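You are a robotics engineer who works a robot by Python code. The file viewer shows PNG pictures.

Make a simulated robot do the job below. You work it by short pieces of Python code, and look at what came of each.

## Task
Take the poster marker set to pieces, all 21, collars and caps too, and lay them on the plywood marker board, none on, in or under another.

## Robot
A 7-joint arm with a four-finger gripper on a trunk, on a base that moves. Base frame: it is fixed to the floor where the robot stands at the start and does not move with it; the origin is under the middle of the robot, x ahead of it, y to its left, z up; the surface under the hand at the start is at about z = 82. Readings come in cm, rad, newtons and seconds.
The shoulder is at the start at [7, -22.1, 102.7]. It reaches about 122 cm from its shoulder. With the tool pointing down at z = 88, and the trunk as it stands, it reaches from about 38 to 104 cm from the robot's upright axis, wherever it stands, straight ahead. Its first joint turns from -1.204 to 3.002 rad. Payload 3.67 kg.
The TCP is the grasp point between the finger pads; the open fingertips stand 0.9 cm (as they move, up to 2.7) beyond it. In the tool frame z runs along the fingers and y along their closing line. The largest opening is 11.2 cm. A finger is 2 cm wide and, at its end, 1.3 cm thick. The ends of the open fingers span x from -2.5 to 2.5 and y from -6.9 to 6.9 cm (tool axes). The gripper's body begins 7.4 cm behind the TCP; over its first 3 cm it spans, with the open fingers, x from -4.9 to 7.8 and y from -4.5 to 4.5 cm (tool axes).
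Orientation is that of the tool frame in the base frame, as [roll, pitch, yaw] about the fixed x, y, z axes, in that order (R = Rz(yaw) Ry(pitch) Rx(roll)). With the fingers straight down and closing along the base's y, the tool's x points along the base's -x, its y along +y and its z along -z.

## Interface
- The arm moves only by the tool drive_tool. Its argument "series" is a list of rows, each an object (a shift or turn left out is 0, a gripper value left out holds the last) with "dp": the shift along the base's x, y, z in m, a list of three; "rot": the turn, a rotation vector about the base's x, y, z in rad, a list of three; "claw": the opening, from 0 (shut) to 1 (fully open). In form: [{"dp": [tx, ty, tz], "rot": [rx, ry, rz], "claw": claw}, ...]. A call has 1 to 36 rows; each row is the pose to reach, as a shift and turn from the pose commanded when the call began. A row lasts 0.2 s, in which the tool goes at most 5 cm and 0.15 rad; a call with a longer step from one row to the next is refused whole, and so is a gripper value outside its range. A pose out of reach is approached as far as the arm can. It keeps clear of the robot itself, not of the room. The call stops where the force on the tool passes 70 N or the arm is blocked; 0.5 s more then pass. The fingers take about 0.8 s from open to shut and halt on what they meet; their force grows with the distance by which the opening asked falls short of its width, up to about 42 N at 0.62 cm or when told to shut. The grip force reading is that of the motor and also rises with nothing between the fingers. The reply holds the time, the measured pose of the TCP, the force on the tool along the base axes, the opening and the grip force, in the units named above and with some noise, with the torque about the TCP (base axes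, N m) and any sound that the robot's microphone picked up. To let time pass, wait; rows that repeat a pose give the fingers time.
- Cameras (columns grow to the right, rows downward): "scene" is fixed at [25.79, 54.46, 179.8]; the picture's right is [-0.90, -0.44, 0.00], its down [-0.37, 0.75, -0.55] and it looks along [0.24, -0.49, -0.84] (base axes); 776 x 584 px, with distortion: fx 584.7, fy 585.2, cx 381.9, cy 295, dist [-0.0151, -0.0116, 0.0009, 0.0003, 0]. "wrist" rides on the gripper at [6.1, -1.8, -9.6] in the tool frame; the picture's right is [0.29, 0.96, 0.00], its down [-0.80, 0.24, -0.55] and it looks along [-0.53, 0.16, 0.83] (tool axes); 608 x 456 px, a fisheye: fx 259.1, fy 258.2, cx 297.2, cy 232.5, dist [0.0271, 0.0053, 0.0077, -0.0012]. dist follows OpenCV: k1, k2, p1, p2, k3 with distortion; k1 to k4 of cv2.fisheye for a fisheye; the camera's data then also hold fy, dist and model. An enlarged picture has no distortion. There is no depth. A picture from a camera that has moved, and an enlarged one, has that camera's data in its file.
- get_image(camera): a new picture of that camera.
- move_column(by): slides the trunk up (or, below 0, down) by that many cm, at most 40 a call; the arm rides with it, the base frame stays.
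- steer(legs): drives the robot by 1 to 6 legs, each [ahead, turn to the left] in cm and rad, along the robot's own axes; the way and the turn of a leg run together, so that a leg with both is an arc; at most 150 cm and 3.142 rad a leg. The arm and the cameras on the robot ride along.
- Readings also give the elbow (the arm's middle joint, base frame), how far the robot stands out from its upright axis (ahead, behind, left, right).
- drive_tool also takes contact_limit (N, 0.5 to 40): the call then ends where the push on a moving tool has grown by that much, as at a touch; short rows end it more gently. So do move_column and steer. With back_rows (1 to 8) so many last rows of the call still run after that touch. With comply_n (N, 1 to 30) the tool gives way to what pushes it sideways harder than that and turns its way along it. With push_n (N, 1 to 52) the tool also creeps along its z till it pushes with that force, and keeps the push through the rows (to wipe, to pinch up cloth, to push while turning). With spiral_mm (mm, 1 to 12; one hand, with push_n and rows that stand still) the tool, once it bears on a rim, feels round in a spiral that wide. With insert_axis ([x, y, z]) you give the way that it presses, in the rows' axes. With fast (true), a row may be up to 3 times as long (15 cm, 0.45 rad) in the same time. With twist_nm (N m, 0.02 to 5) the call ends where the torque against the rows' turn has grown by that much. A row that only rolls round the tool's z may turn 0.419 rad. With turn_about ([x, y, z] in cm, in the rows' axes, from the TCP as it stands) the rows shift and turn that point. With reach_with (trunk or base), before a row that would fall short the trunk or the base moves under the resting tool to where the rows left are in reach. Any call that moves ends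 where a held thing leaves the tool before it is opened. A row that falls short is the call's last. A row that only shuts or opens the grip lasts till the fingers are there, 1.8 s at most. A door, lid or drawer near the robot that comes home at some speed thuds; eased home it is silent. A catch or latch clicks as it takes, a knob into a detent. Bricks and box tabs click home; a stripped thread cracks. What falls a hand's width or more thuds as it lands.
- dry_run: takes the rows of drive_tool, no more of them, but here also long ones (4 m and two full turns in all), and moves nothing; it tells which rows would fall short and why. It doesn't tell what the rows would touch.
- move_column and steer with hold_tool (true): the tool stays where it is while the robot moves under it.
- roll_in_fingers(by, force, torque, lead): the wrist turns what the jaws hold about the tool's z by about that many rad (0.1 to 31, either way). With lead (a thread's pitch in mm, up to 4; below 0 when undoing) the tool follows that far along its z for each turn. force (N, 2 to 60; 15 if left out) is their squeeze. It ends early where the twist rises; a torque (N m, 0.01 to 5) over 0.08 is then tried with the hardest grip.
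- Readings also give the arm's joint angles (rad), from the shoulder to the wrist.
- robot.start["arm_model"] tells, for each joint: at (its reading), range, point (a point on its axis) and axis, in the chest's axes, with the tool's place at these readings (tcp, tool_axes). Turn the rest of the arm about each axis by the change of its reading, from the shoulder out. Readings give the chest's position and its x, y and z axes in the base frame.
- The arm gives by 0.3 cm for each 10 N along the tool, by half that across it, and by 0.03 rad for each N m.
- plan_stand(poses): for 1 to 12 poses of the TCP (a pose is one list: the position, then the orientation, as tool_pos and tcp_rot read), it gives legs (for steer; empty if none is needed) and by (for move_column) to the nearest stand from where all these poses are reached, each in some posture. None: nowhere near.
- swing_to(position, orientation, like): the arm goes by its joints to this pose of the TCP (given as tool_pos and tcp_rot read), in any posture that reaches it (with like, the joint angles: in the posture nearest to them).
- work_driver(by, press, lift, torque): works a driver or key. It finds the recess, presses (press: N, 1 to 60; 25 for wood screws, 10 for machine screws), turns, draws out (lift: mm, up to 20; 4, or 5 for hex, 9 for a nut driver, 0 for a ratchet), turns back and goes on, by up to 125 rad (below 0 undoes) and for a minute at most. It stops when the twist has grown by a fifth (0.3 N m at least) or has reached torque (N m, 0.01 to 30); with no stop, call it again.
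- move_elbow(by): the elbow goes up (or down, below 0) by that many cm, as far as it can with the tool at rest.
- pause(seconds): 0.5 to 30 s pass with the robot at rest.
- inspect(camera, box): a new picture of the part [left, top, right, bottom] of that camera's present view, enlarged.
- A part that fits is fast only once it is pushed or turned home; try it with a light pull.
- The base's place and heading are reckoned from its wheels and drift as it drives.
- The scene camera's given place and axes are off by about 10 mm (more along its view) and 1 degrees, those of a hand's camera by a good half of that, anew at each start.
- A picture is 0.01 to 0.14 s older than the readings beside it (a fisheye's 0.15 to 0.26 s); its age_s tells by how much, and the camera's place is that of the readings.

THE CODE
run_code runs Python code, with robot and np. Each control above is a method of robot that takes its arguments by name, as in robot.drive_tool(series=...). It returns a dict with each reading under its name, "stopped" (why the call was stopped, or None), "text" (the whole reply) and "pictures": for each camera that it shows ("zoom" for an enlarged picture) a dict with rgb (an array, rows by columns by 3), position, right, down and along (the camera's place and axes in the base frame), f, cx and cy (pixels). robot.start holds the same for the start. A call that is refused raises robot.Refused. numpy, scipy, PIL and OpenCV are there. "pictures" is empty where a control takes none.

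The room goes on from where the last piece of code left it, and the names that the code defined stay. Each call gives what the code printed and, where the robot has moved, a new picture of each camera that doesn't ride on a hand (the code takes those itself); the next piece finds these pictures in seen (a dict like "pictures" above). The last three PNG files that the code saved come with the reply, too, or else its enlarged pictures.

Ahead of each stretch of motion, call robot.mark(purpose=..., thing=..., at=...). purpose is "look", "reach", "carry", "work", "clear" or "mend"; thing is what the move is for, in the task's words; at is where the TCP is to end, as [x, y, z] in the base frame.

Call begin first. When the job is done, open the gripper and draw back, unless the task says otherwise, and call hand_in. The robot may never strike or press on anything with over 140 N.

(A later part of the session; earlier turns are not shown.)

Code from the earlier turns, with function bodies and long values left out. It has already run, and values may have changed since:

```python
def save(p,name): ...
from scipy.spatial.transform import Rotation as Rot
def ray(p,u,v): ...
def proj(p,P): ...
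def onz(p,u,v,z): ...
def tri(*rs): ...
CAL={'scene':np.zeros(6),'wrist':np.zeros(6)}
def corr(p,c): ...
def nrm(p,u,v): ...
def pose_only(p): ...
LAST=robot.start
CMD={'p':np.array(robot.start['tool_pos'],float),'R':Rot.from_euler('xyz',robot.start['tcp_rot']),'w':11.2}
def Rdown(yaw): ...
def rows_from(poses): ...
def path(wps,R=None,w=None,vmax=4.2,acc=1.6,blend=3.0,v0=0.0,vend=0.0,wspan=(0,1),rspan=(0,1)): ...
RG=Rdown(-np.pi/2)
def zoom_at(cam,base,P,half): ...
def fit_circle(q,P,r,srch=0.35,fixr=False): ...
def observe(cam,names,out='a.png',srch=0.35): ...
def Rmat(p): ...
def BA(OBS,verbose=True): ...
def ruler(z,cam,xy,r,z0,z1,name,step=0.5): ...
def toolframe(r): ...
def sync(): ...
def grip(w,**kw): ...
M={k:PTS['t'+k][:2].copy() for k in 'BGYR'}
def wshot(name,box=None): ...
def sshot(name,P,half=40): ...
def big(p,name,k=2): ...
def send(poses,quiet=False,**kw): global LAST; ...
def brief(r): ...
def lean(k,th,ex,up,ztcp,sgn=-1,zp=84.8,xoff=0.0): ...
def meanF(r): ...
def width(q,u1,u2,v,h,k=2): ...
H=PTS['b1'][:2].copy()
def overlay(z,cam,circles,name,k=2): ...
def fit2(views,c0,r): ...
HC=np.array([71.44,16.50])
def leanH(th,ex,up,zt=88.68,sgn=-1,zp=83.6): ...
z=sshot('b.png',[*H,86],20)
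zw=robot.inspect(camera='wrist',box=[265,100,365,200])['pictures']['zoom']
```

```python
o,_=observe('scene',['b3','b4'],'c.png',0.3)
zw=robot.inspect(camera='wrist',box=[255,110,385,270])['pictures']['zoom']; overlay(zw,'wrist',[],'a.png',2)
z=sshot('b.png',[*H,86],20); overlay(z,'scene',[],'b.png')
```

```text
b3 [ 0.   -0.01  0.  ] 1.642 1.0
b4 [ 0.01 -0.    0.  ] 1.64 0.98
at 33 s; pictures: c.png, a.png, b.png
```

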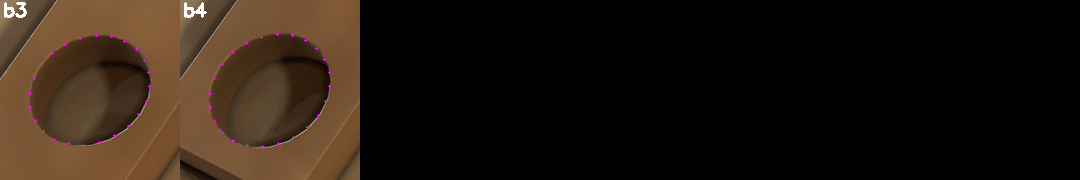

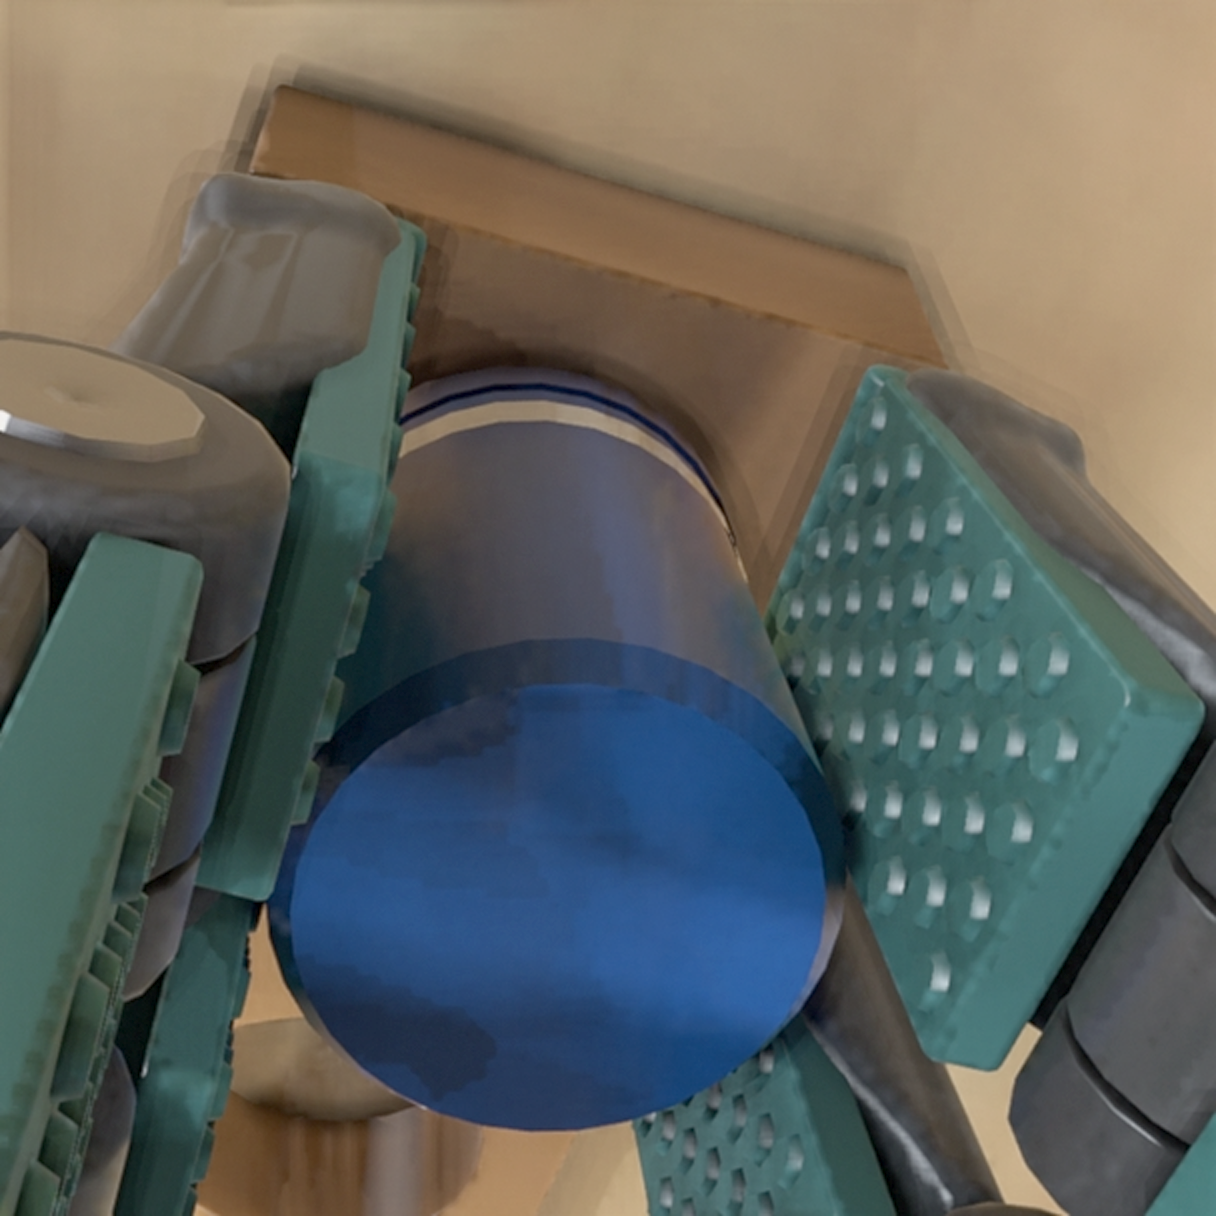

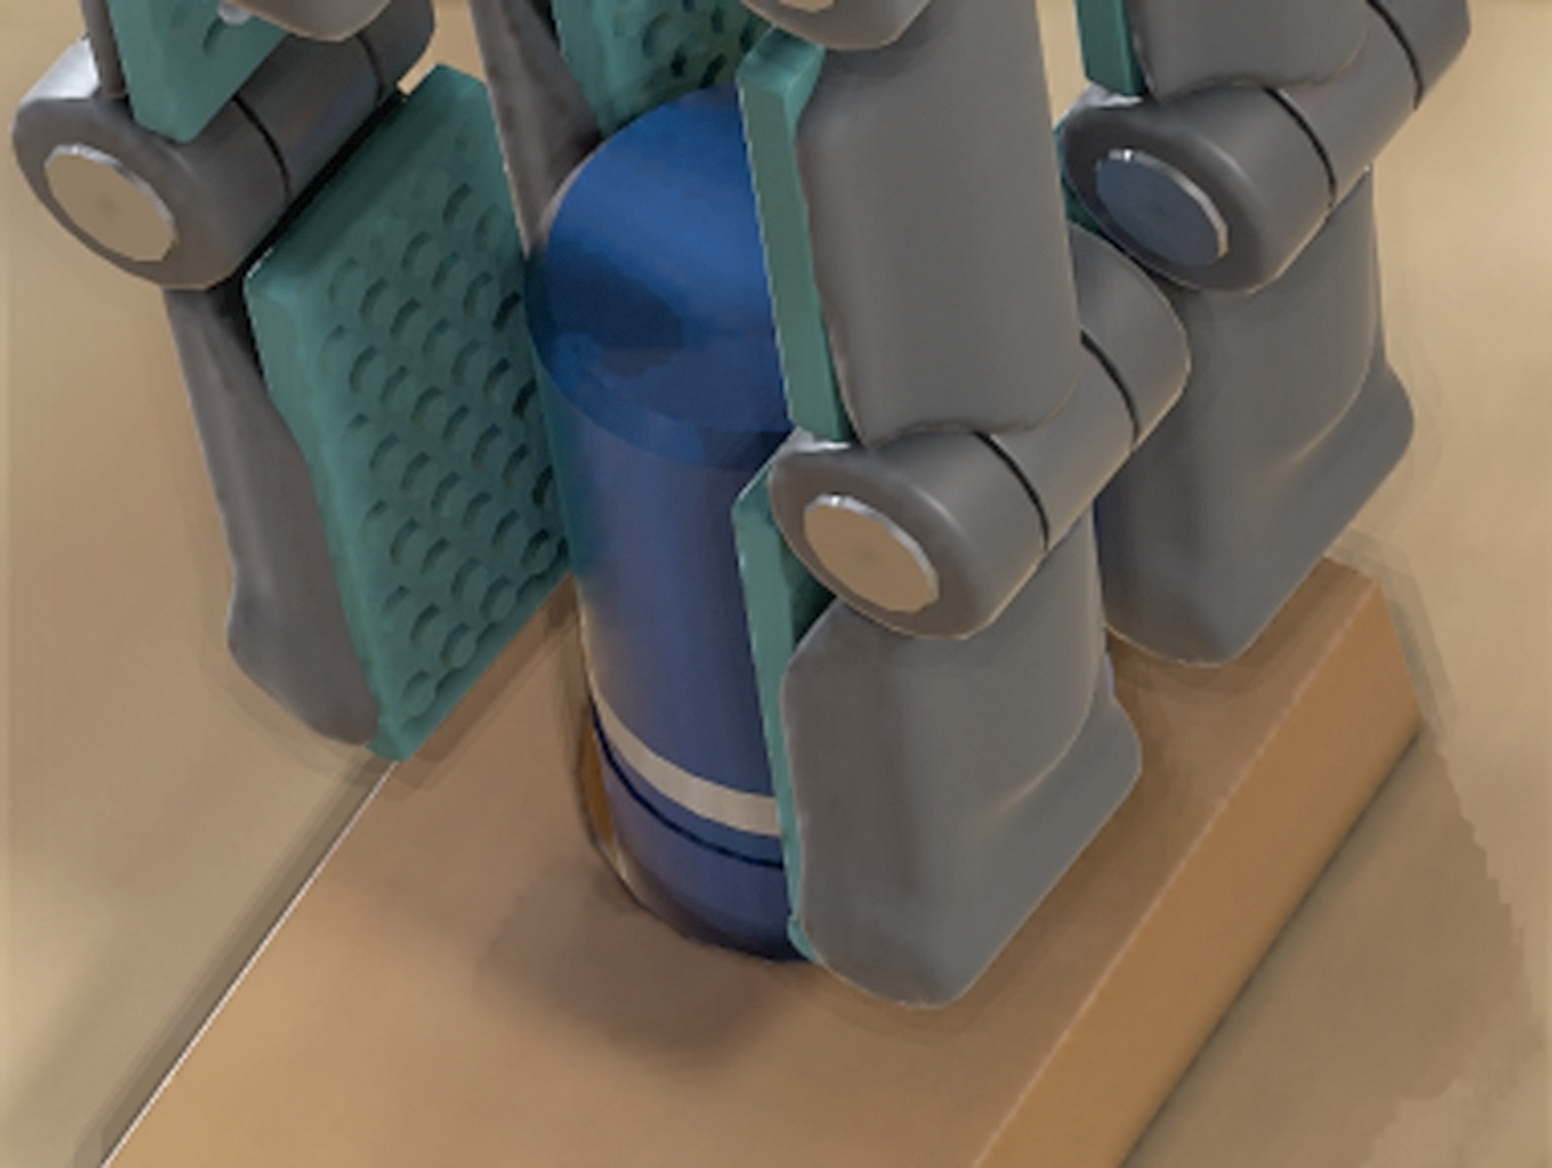

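```python
r=send([leanH(t,e,u) for t,e,u in[(0.15,0.16,-0.08),(0.165,0.22,-0.04),(0.165,0.22,0),(0.165,0.22,0),(0.165,0.22,0)]],contact_limit=20)
```

```text
t 34.4 pos [71.28, 15.68, 88.9] rot [3.138, 0.162, -1.57] F [-0.4, 7.5, 0.6] T [-0.05, 0.02, 0.0] w 2.89 gf 31.7 stop:  ['mean force: [-0.04, 7.6, 1.18]']
at 34 s; pictures: scene
```

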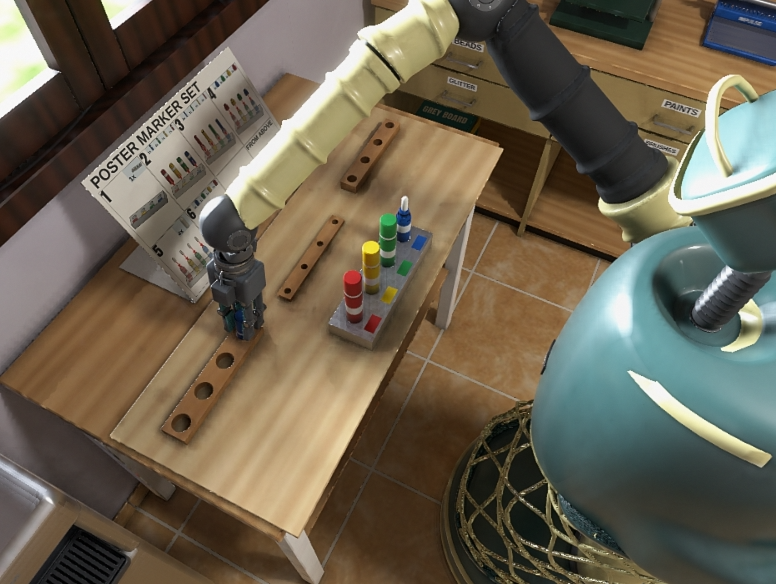

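```python
r=send([leanH(t,e,u) for t,e,u in[(0.17,0.24,0.12),(0.175,0.26,0.28),(0.178,0.27,0.42),(0.18,0.27,0.5),(0.18,0.27,0.5),(0.18,0.27,0.5)]],contact_limit=25)
z=sshot('b.png',[*H,86],20); overlay(z,'scene',[],'b.png',1)
zw=robot.inspect(camera='wrist',box=[265,100,365,200])['pictures']['zoom']; overlay(zw,'wrist',[],'a.png',1)
```

```text
t 35.8 pos [71.34, 15.51, 89.19] rot [3.136, 0.193, -1.564] F [-0.7, 11.2, -0.5] T [0.25, 0.02, 0.02] w 2.89 gf 32.2 stop:  ['mean force: [-0.98, 11.71, -0.93]', 'heard: pop']
at 36 s; pictures: scene, b.png, a.png
```

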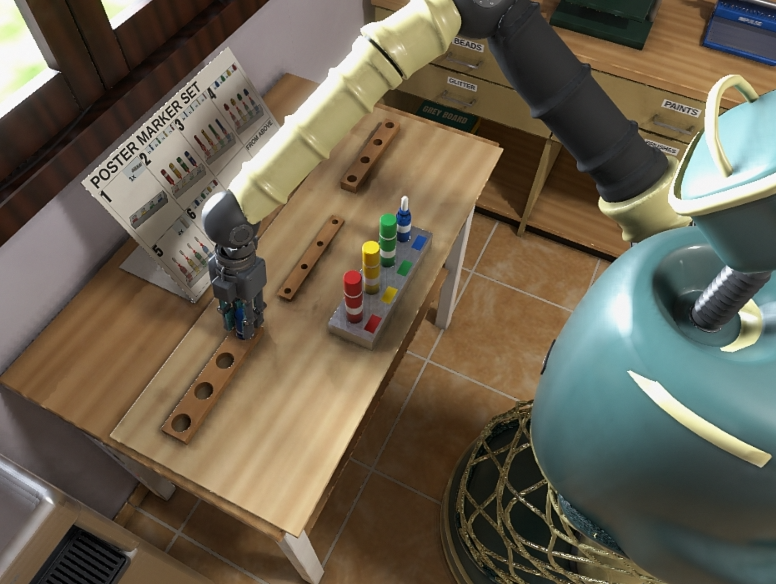

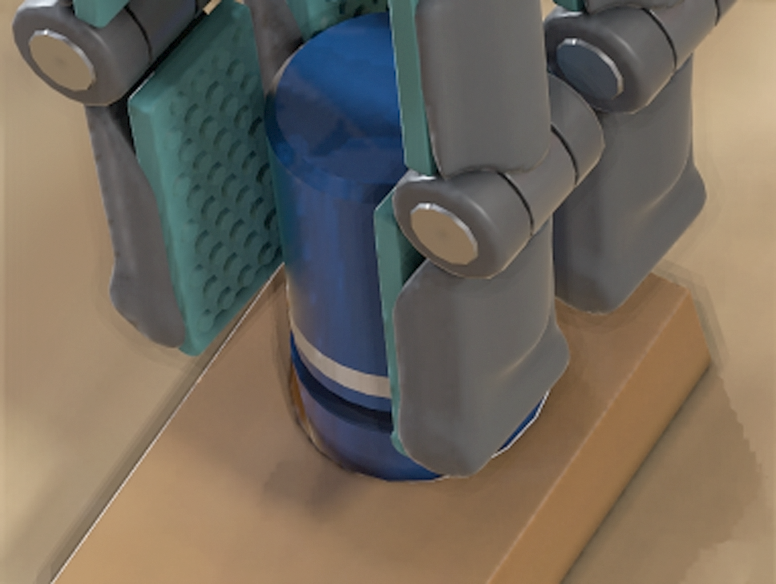

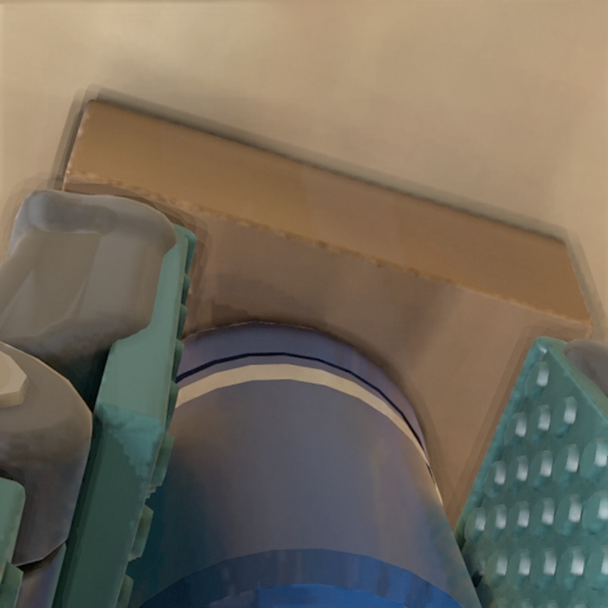

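```python
CAPP={k:np.array([63.5,y]) for k,y in zip('BGYR',(19.5,25,30.5,36))}
COLP={k:np.array([55.5,y]) for k,y in zip('BGYR',(19.5,25,30.5,36))}
r=send([leanH(t,e,u) for t,e,u in[(0.14,0.15,0.55),(0.09,0.05,0.65),(0.04,0,0.85),(0,0,1.2),(0,0,1.8),(0,0,2.6),(0,0,3.2)]])
z=sshot('b.png',[*H,86],24); zw=wshot('a.png',[245,90,385,230])
```

```text
t 37.7 pos [71.35, 16.46, 91.74] rot [3.137, 0.004, -1.57] F [-1.0, 0.1, -0.1] T [-0.04, 0.0, -0.03] w 2.89 gf 31.9 stop:  []
at 38 s; pictures: scene, b.png, a.png
```

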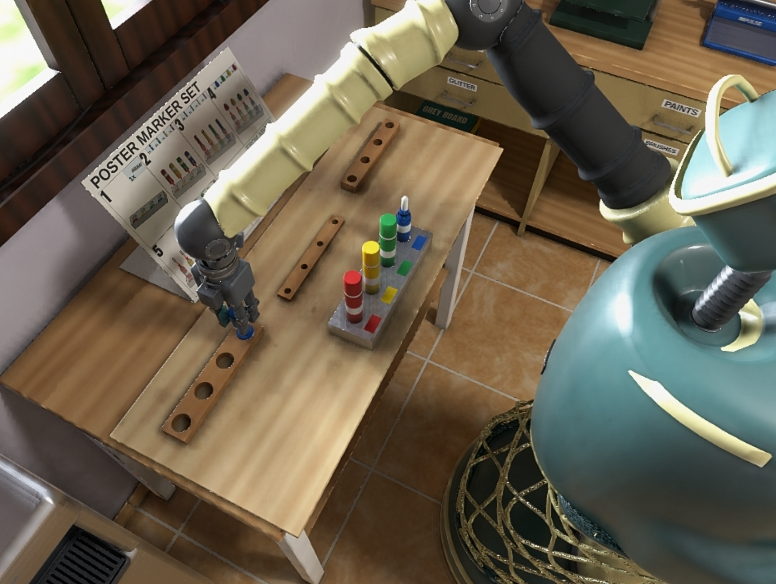

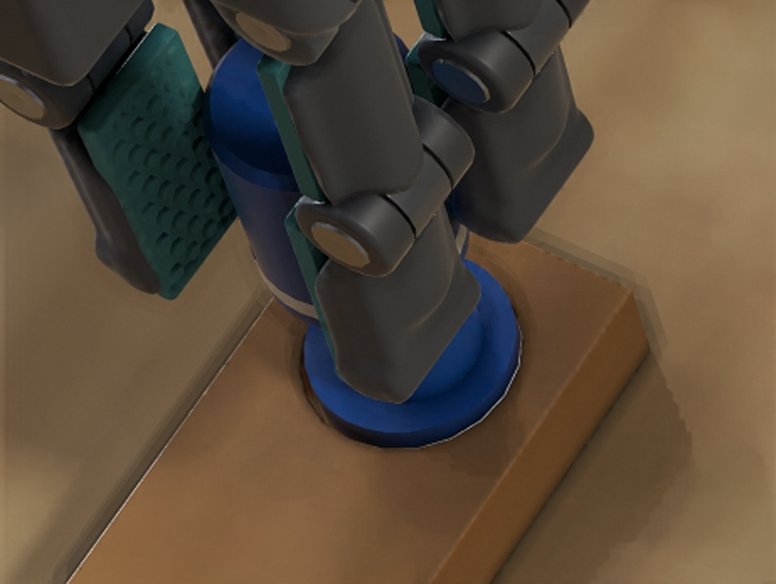

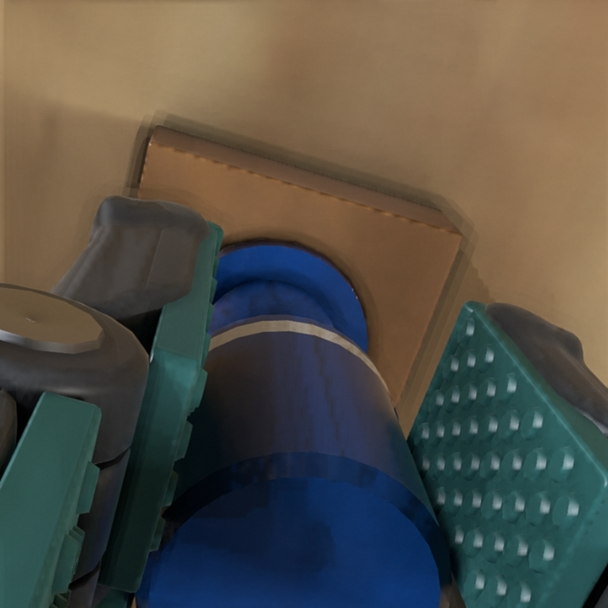

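```python
def down_to_touch(xy,z0,z1,limit=3,step=0.3):
    hs=np.arange(z0-step,z1-1e-6,-step)
    return send([((*xy,h),RG,None) for h in hs],contact_limit=limit)
robot.mark(purpose='carry',thing='blue cap',at=[*CAPP['B'],86.5])
r=send(path([(*HC,92.6),(*CAPP['B'],92.3),(*CAPP['B'],87.3)],R=RG,blend=[0.7,3.5]))
r=down_to_touch(CAPP['B'],87.3,85.6)
z=sshot('b.png',[*H,85],20); big(z,'b.png'); ruler(z,'scene',H,1.0,84,88,'b.png')
sshot('c.png',[*CAPP['B'],85],24)
```

```text
t 39.4 pos [63.34, 19.44, 87.13] rot [3.137, 0.005, -1.57] F [-0.1, -0.1, 0.1] T [0.04, -0.01, -0.01] w 2.89 gf 31.6 stop:  []
t 40.8 pos [63.44, 19.53, 86.53] rot [3.137, 0.005, -1.57] F [0.3, 0.6, 1.2] T [0.0, 0.01, 0.0] w 2.89 gf 31.9 stop: stopped in row 4: the force on the tool changed by as much as was asked; th []
at 41 s; pictures: scene, b.png, c.png
```

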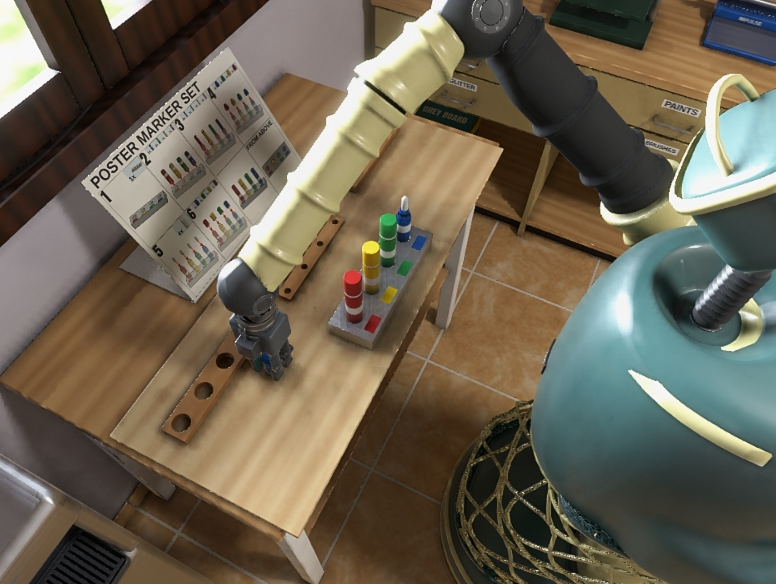

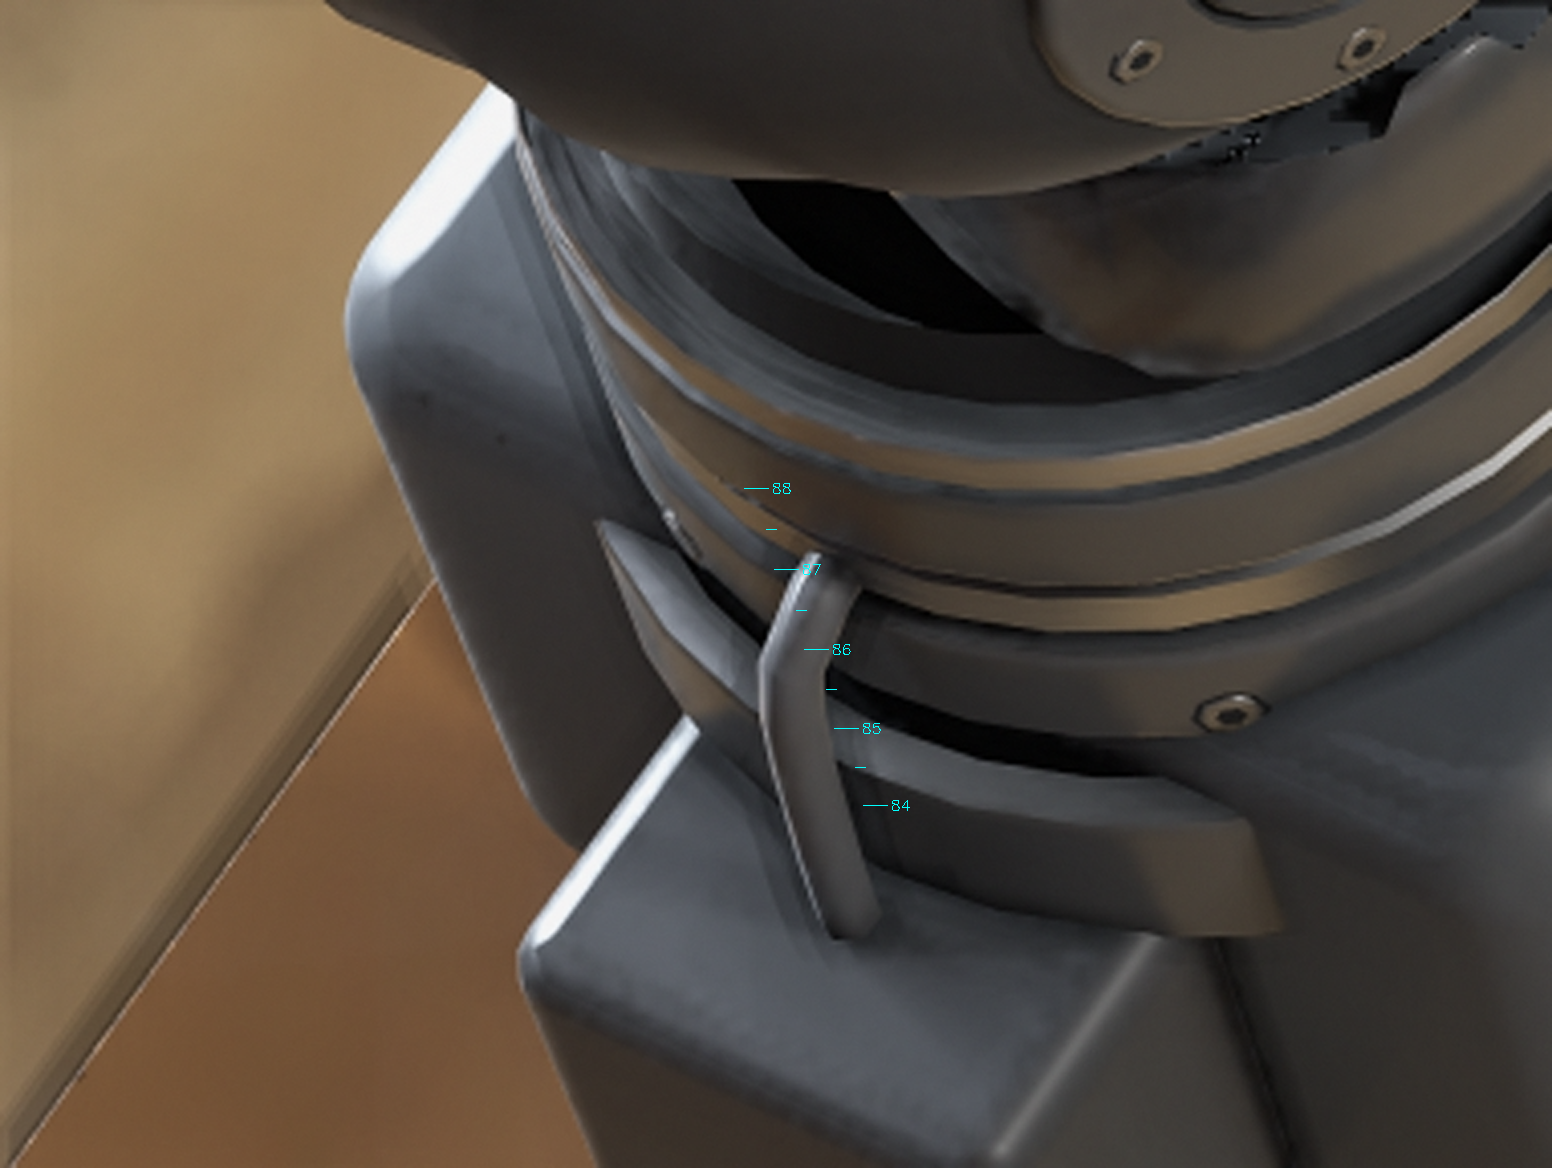

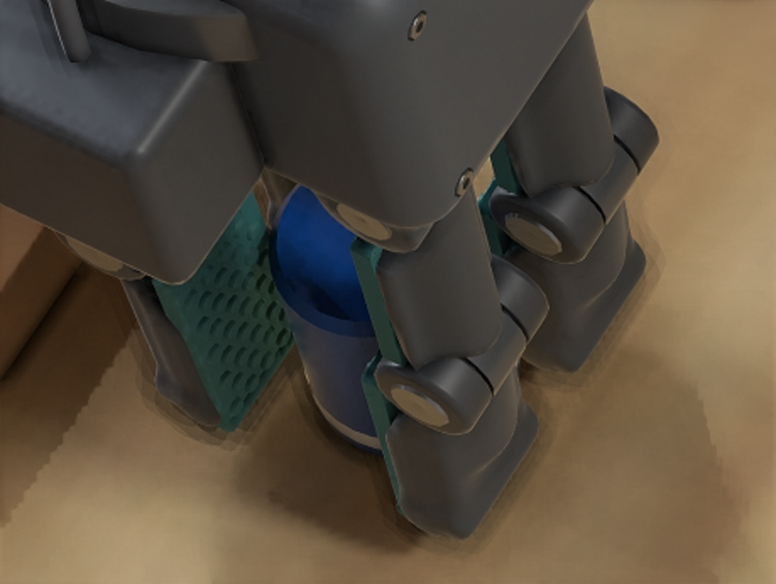

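```python
def release_and_go(wopen,wps,wend=None,hold=2,**kw):
    "open in place, then flow on through the waypoints"
    ps=[(CMD['p'],CMD['R'],wopen)]*hold
    go=path(wps,R=RG,**kw)
    if wend is not None:
        n=len(go); go=[(p,R,wend if i>=n//2 else None) for i,(p,R,_) in enumerate(go)]
    return send(ps+go)
robot.mark(purpose='clear',thing='blue cap',at=[*CAPP['B'],91.5])
r=grip(4.4)
robot.mark(purpose='reach',thing='blue collar',at=[*HC,87.7])
r=send(path([(*CAPP['B'],92.0),(*HC,92.0),(*HC,90.2)],R=RG,blend=[1.5,1.8]))
z=sshot('b.png',[*H,86],20); ruler(z,'scene',H,1.0,84,88,'b.png')
zw=wshot('a.png',[245,90,385,230]); ruler(zw,'wrist',H,1.0,84,88,'a.png')
```

```text
t 41.3 pos [63.37, 19.55, 86.44] rot [3.137, 0.005, -1.57] F [-0.8, -0.9, 0.8] T [-0.04, 0.0, -0.01] w 4.35 gf 0.0 stop:  ['mean force: [0.18, -0.16, 0.35]']
t 43.2 pos [71.15, 16.45, 90.05] rot [3.137, 0.004, -1.57] F [-0.2, -0.1, -0.3] T [0.0, -0.02, 0.05] w 4.35 gf 0.1 stop:  []
at 43 s; pictures: scene, b.png, a.png
```

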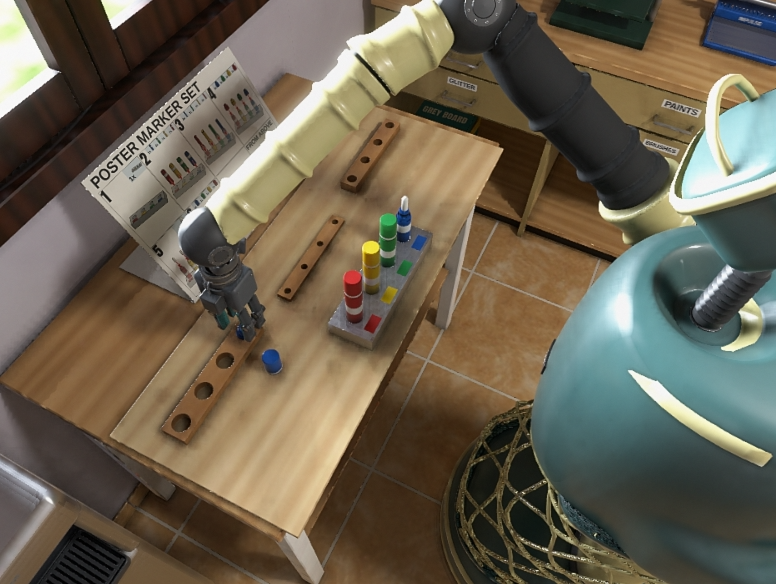

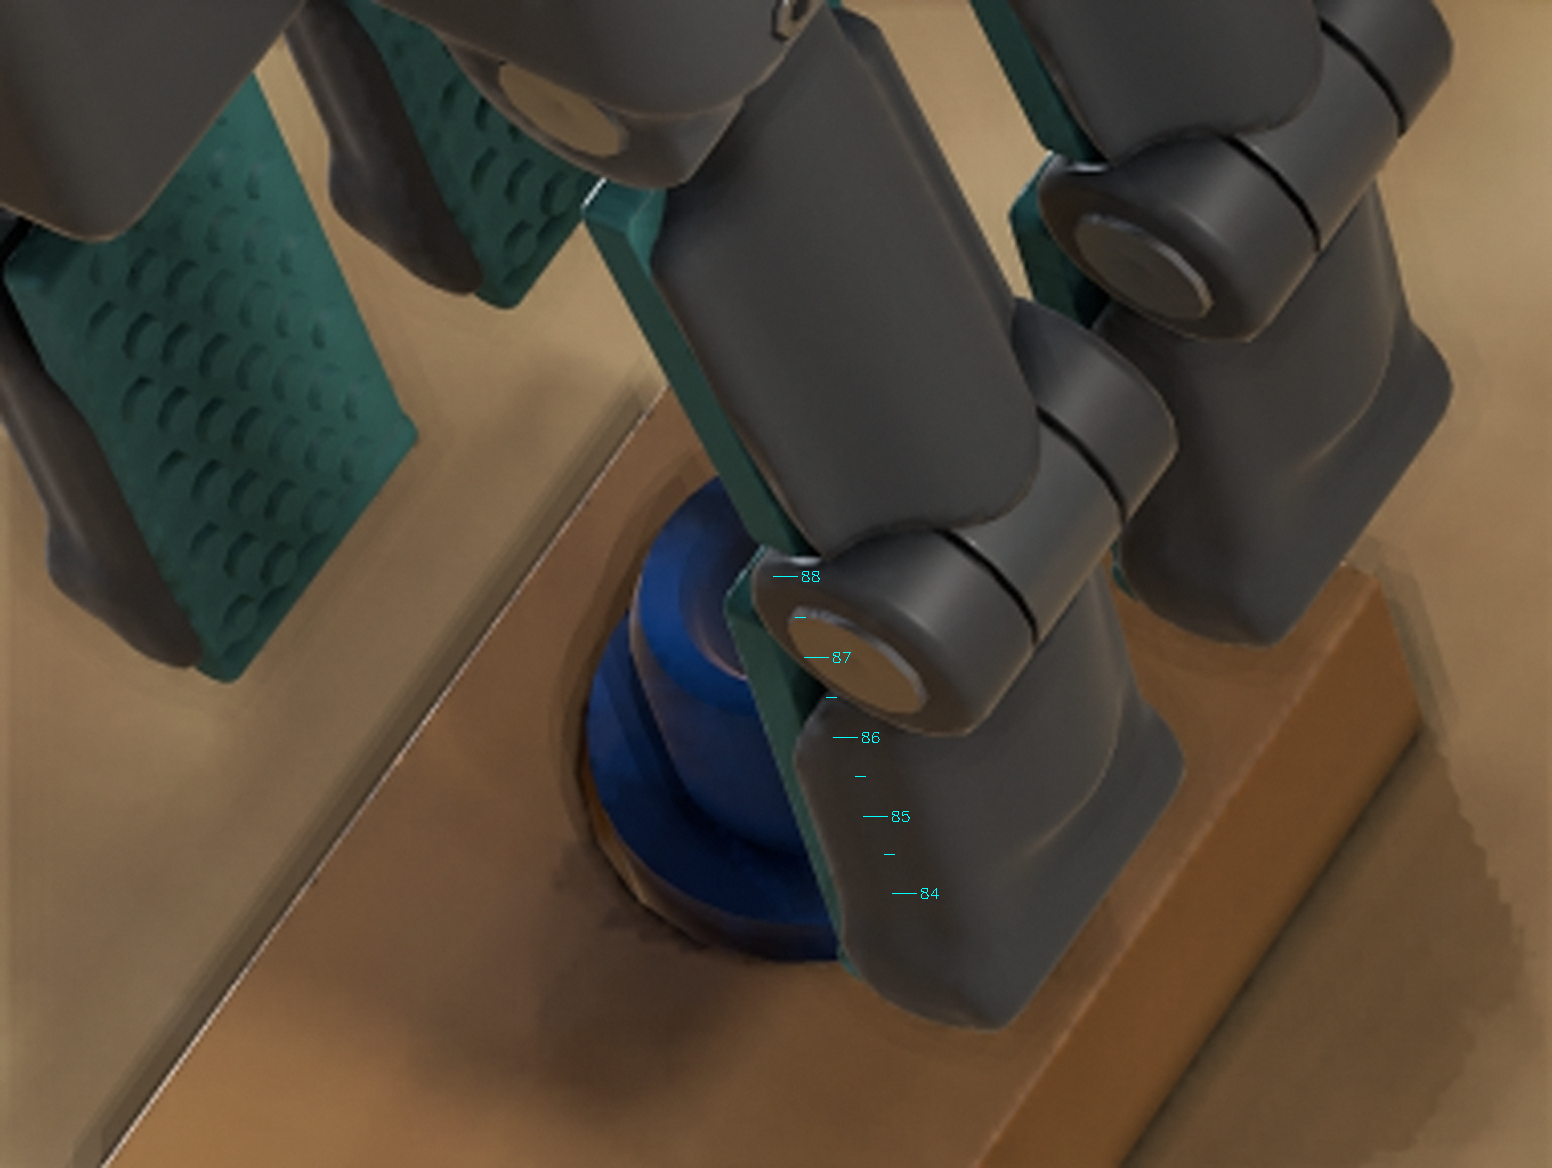

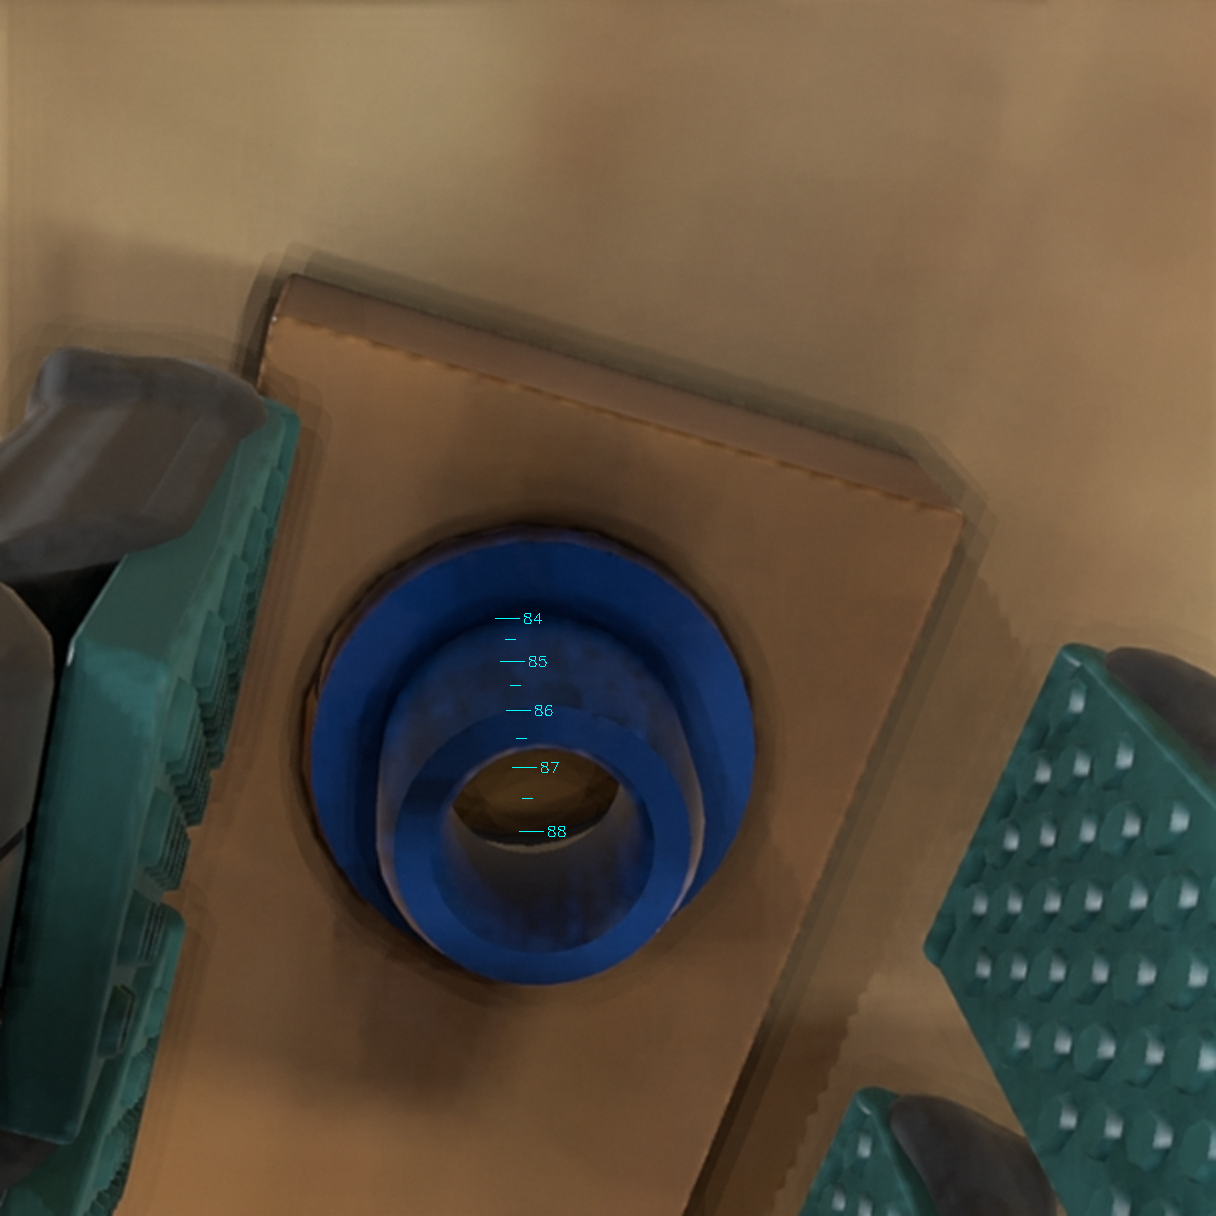

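```python
qw=corr(zw,CAL['wrist']); print(onz(qw,542/2,847/2,86.5),onz(qw,532/2,752/2,84.75))
HG=np.array([71.58,16.38])
r=send(path([(*HG,87.75)],R=RG,w=3.0,acc=1.2))
r=grip(1.3)
wshot('a.png',[245,90,385,260])
```

```text
[71.46 16.23 86.5 ] [71.44 16.24 84.75]
t 44.3 pos [71.44, 16.38, 87.67] rot [3.137, 0.004, -1.57] F [-0.1, -0.2, 0.7] T [0.0, 0.04, -0.01] w 2.97 gf 0.3 stop:  []
t 45.4 pos [71.41, 16.41, 87.78] rot [3.135, -0.001, -1.569] F [-2.1, 1.7, 2.4] T [0.05, 0.08, -0.01] w 1.79 gf 23.7 stop:  ['mean force: [-1.9, 0.56, 2.28]']
at 45 s; pictures: scene, a.png
```

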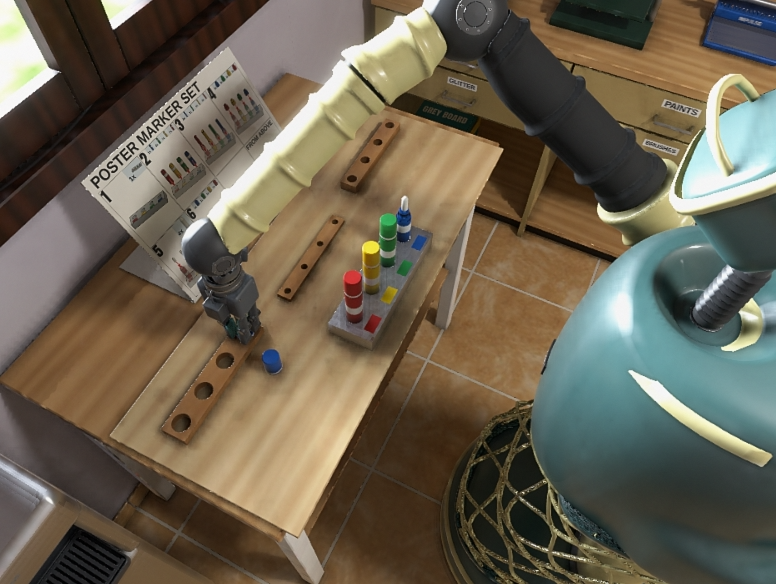

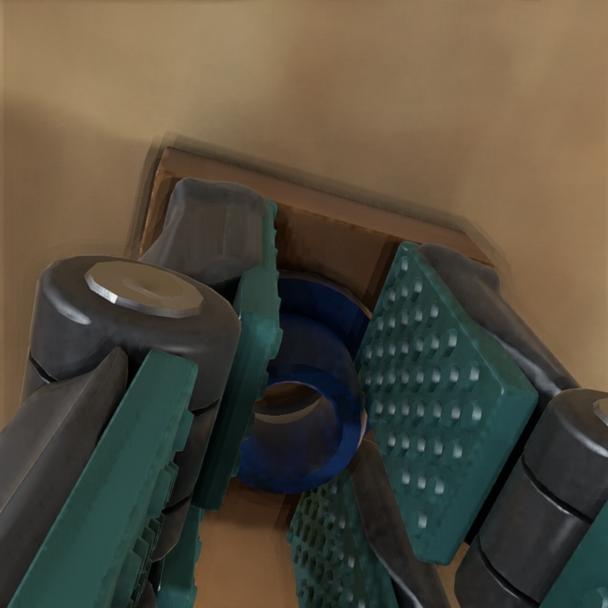

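```python
HG=np.array([71.52,16.42])
robot.mark(purpose='carry',thing='blue collar',at=[*COLP['B'],87.7])
r=send(path([(*HG,93.6),(*COLP['B'],93.6),(*COLP['B'],88.4)],R=RG,blend=[3.0,3.0]))
r=down_to_touch(COLP['B'],88.4,86.9)
z=sshot('b.png',[*M['B'],96],20); ruler(z,'scene',M['B'],0.6,93,99,'b.png')
sshot('c.png',[*COLP['B'],86],36)
```

```text
t 47.9 pos [55.42, 19.6, 88.36] rot [3.137, -0.001, -1.57] F [-0.4, -0.2, -0.3] T [-0.01, 0.0, -0.02] w 1.79 gf 23.9 stop:  []
t 49.1 pos [55.41, 19.36, 87.75] rot [3.137, -0.003, -1.57] F [0.7, -0.2, 0.8] T [-0.02, 0.05, 0.03] w 1.79 gf 23.6 stop: stopped in row 4: the force on the tool changed by as much as was asked; th []
at 49 s; pictures: scene, b.png, c.png
```

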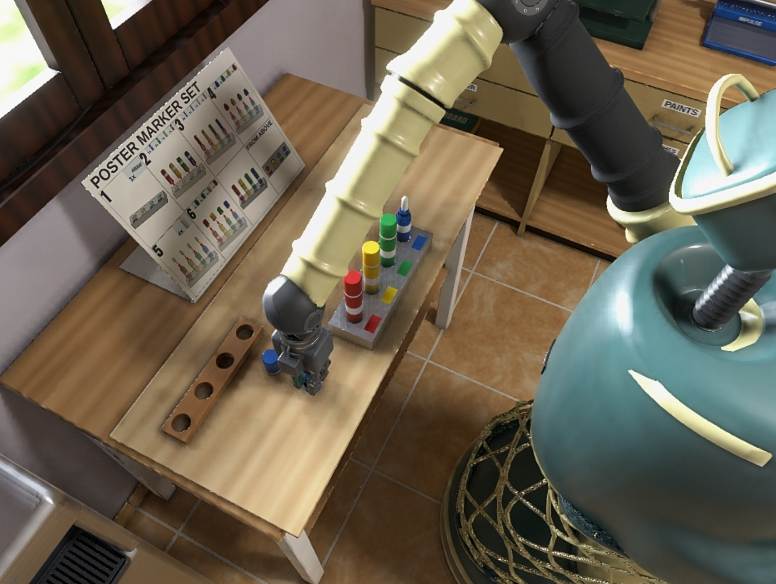

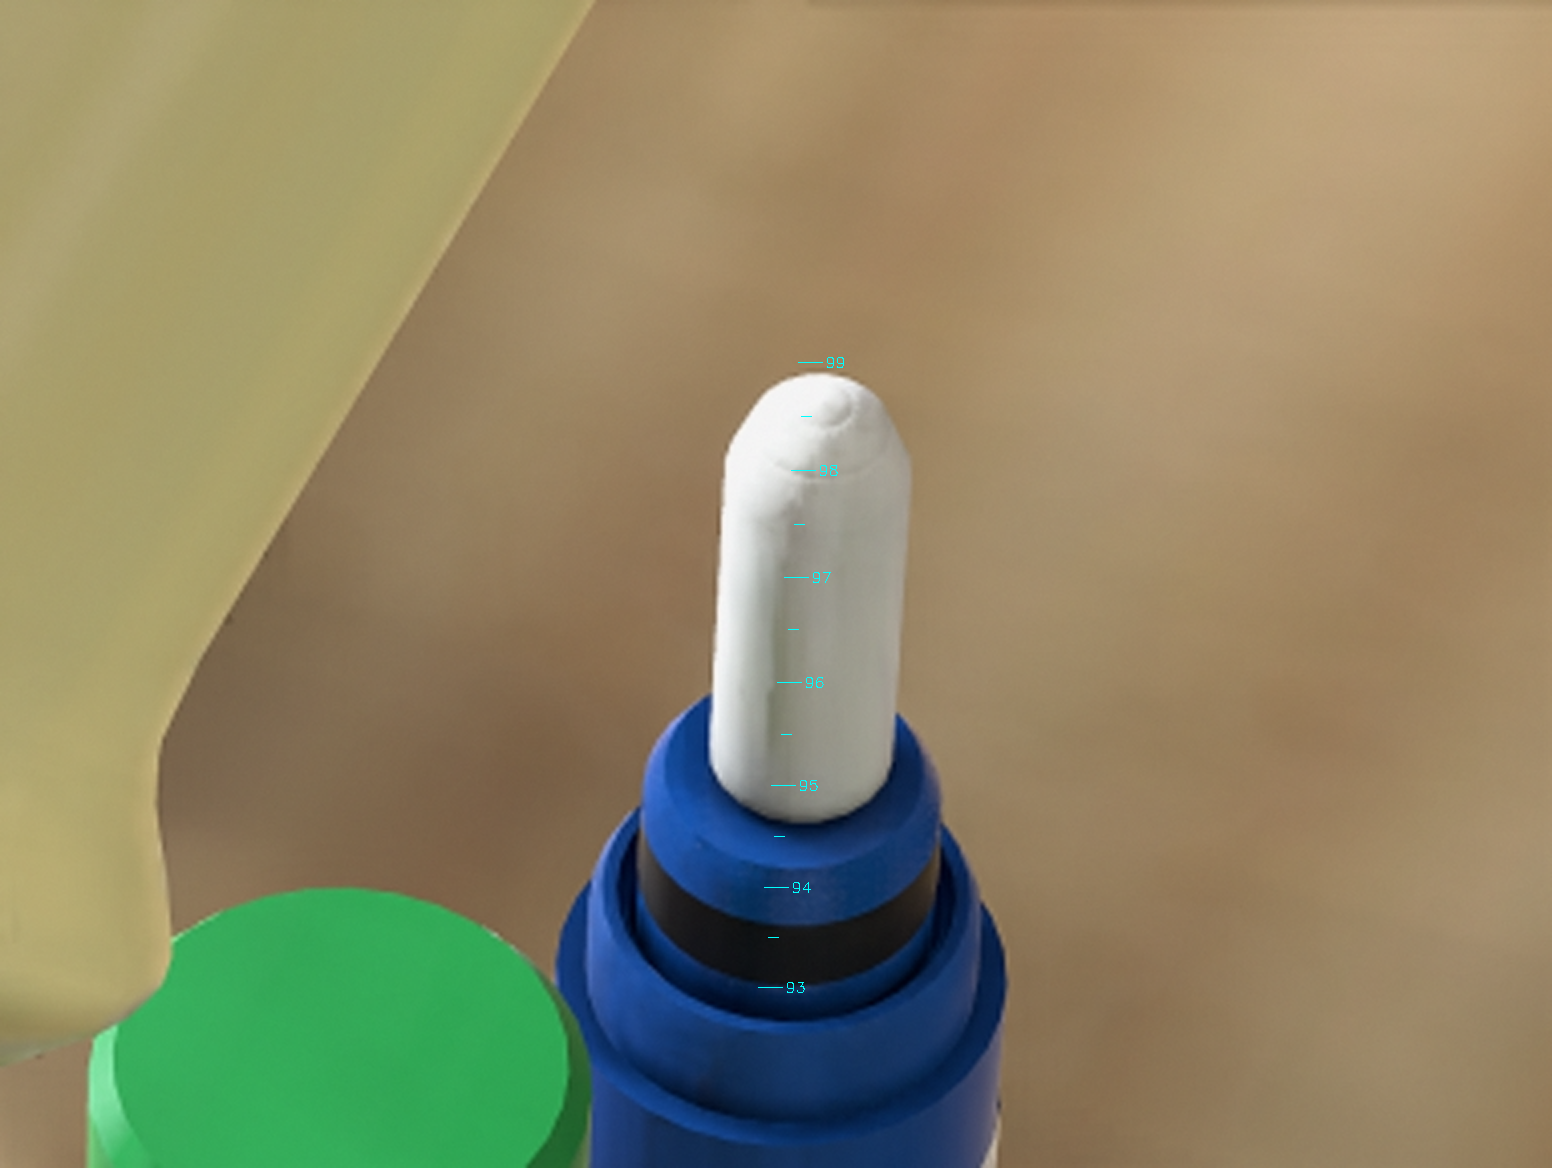

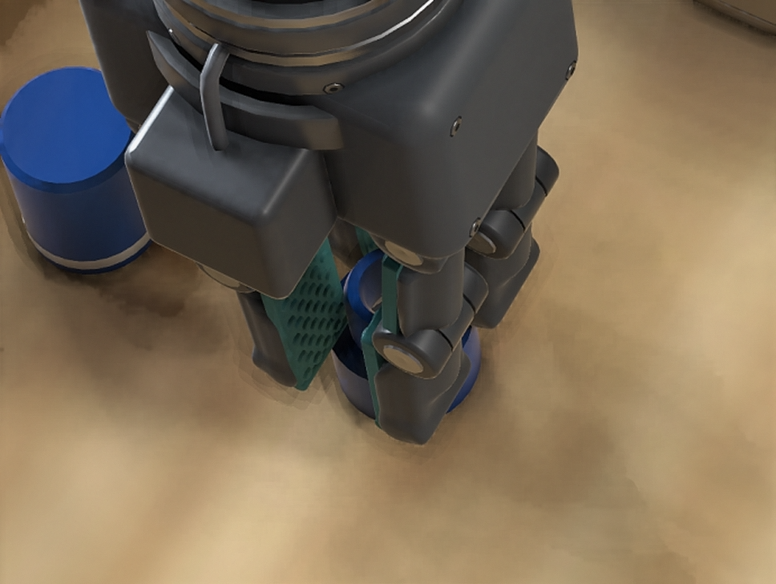

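```python
robot.mark(purpose='clear',thing='blue collar',at=[*COLP['B'],92])
r=grip(3.0)
NB=np.array([54.44,-15.79]); OFF=np.array([0.13,0.05])
g=NB+OFF+[0,-1.5]
robot.mark(purpose='reach',thing='blue nib',at=[*g,98.0])
r=send(path([(*COLP['B'],104.3),(*g,104.3),(*g,101.3)],R=RG,blend=[7,2.6]))
zw=wshot('a.png',[245,110,385,280]); 
p_,R_=toolframe(LAST)
overlay(zw,'wrist',[((*NB,94.6),0.6,(255,0,255)),((*NB,97.2),0.6,(255,0,0))],'a.png')
sshot('b.png',[*NB,98],30)
```

```text
t 50.1 pos [55.42, 19.35, 87.73] rot [3.137, -0.003, -1.57] F [0.1, 0.3, 0.2] T [0.01, -0.02, 0.02] w 2.99 gf 0.0 stop:  ['mean force: [-0.22, -0.08, 0.38]']
t 53.9 pos [54.13, -17.3, 101.36] rot [3.137, -0.003, -1.57] F [-0.9, -0.1, -0.1] T [0.02, -0.01, -0.02] w 2.99 gf 0.1 stop:  []
at 54 s; pictures: scene, a.png, b.png
```

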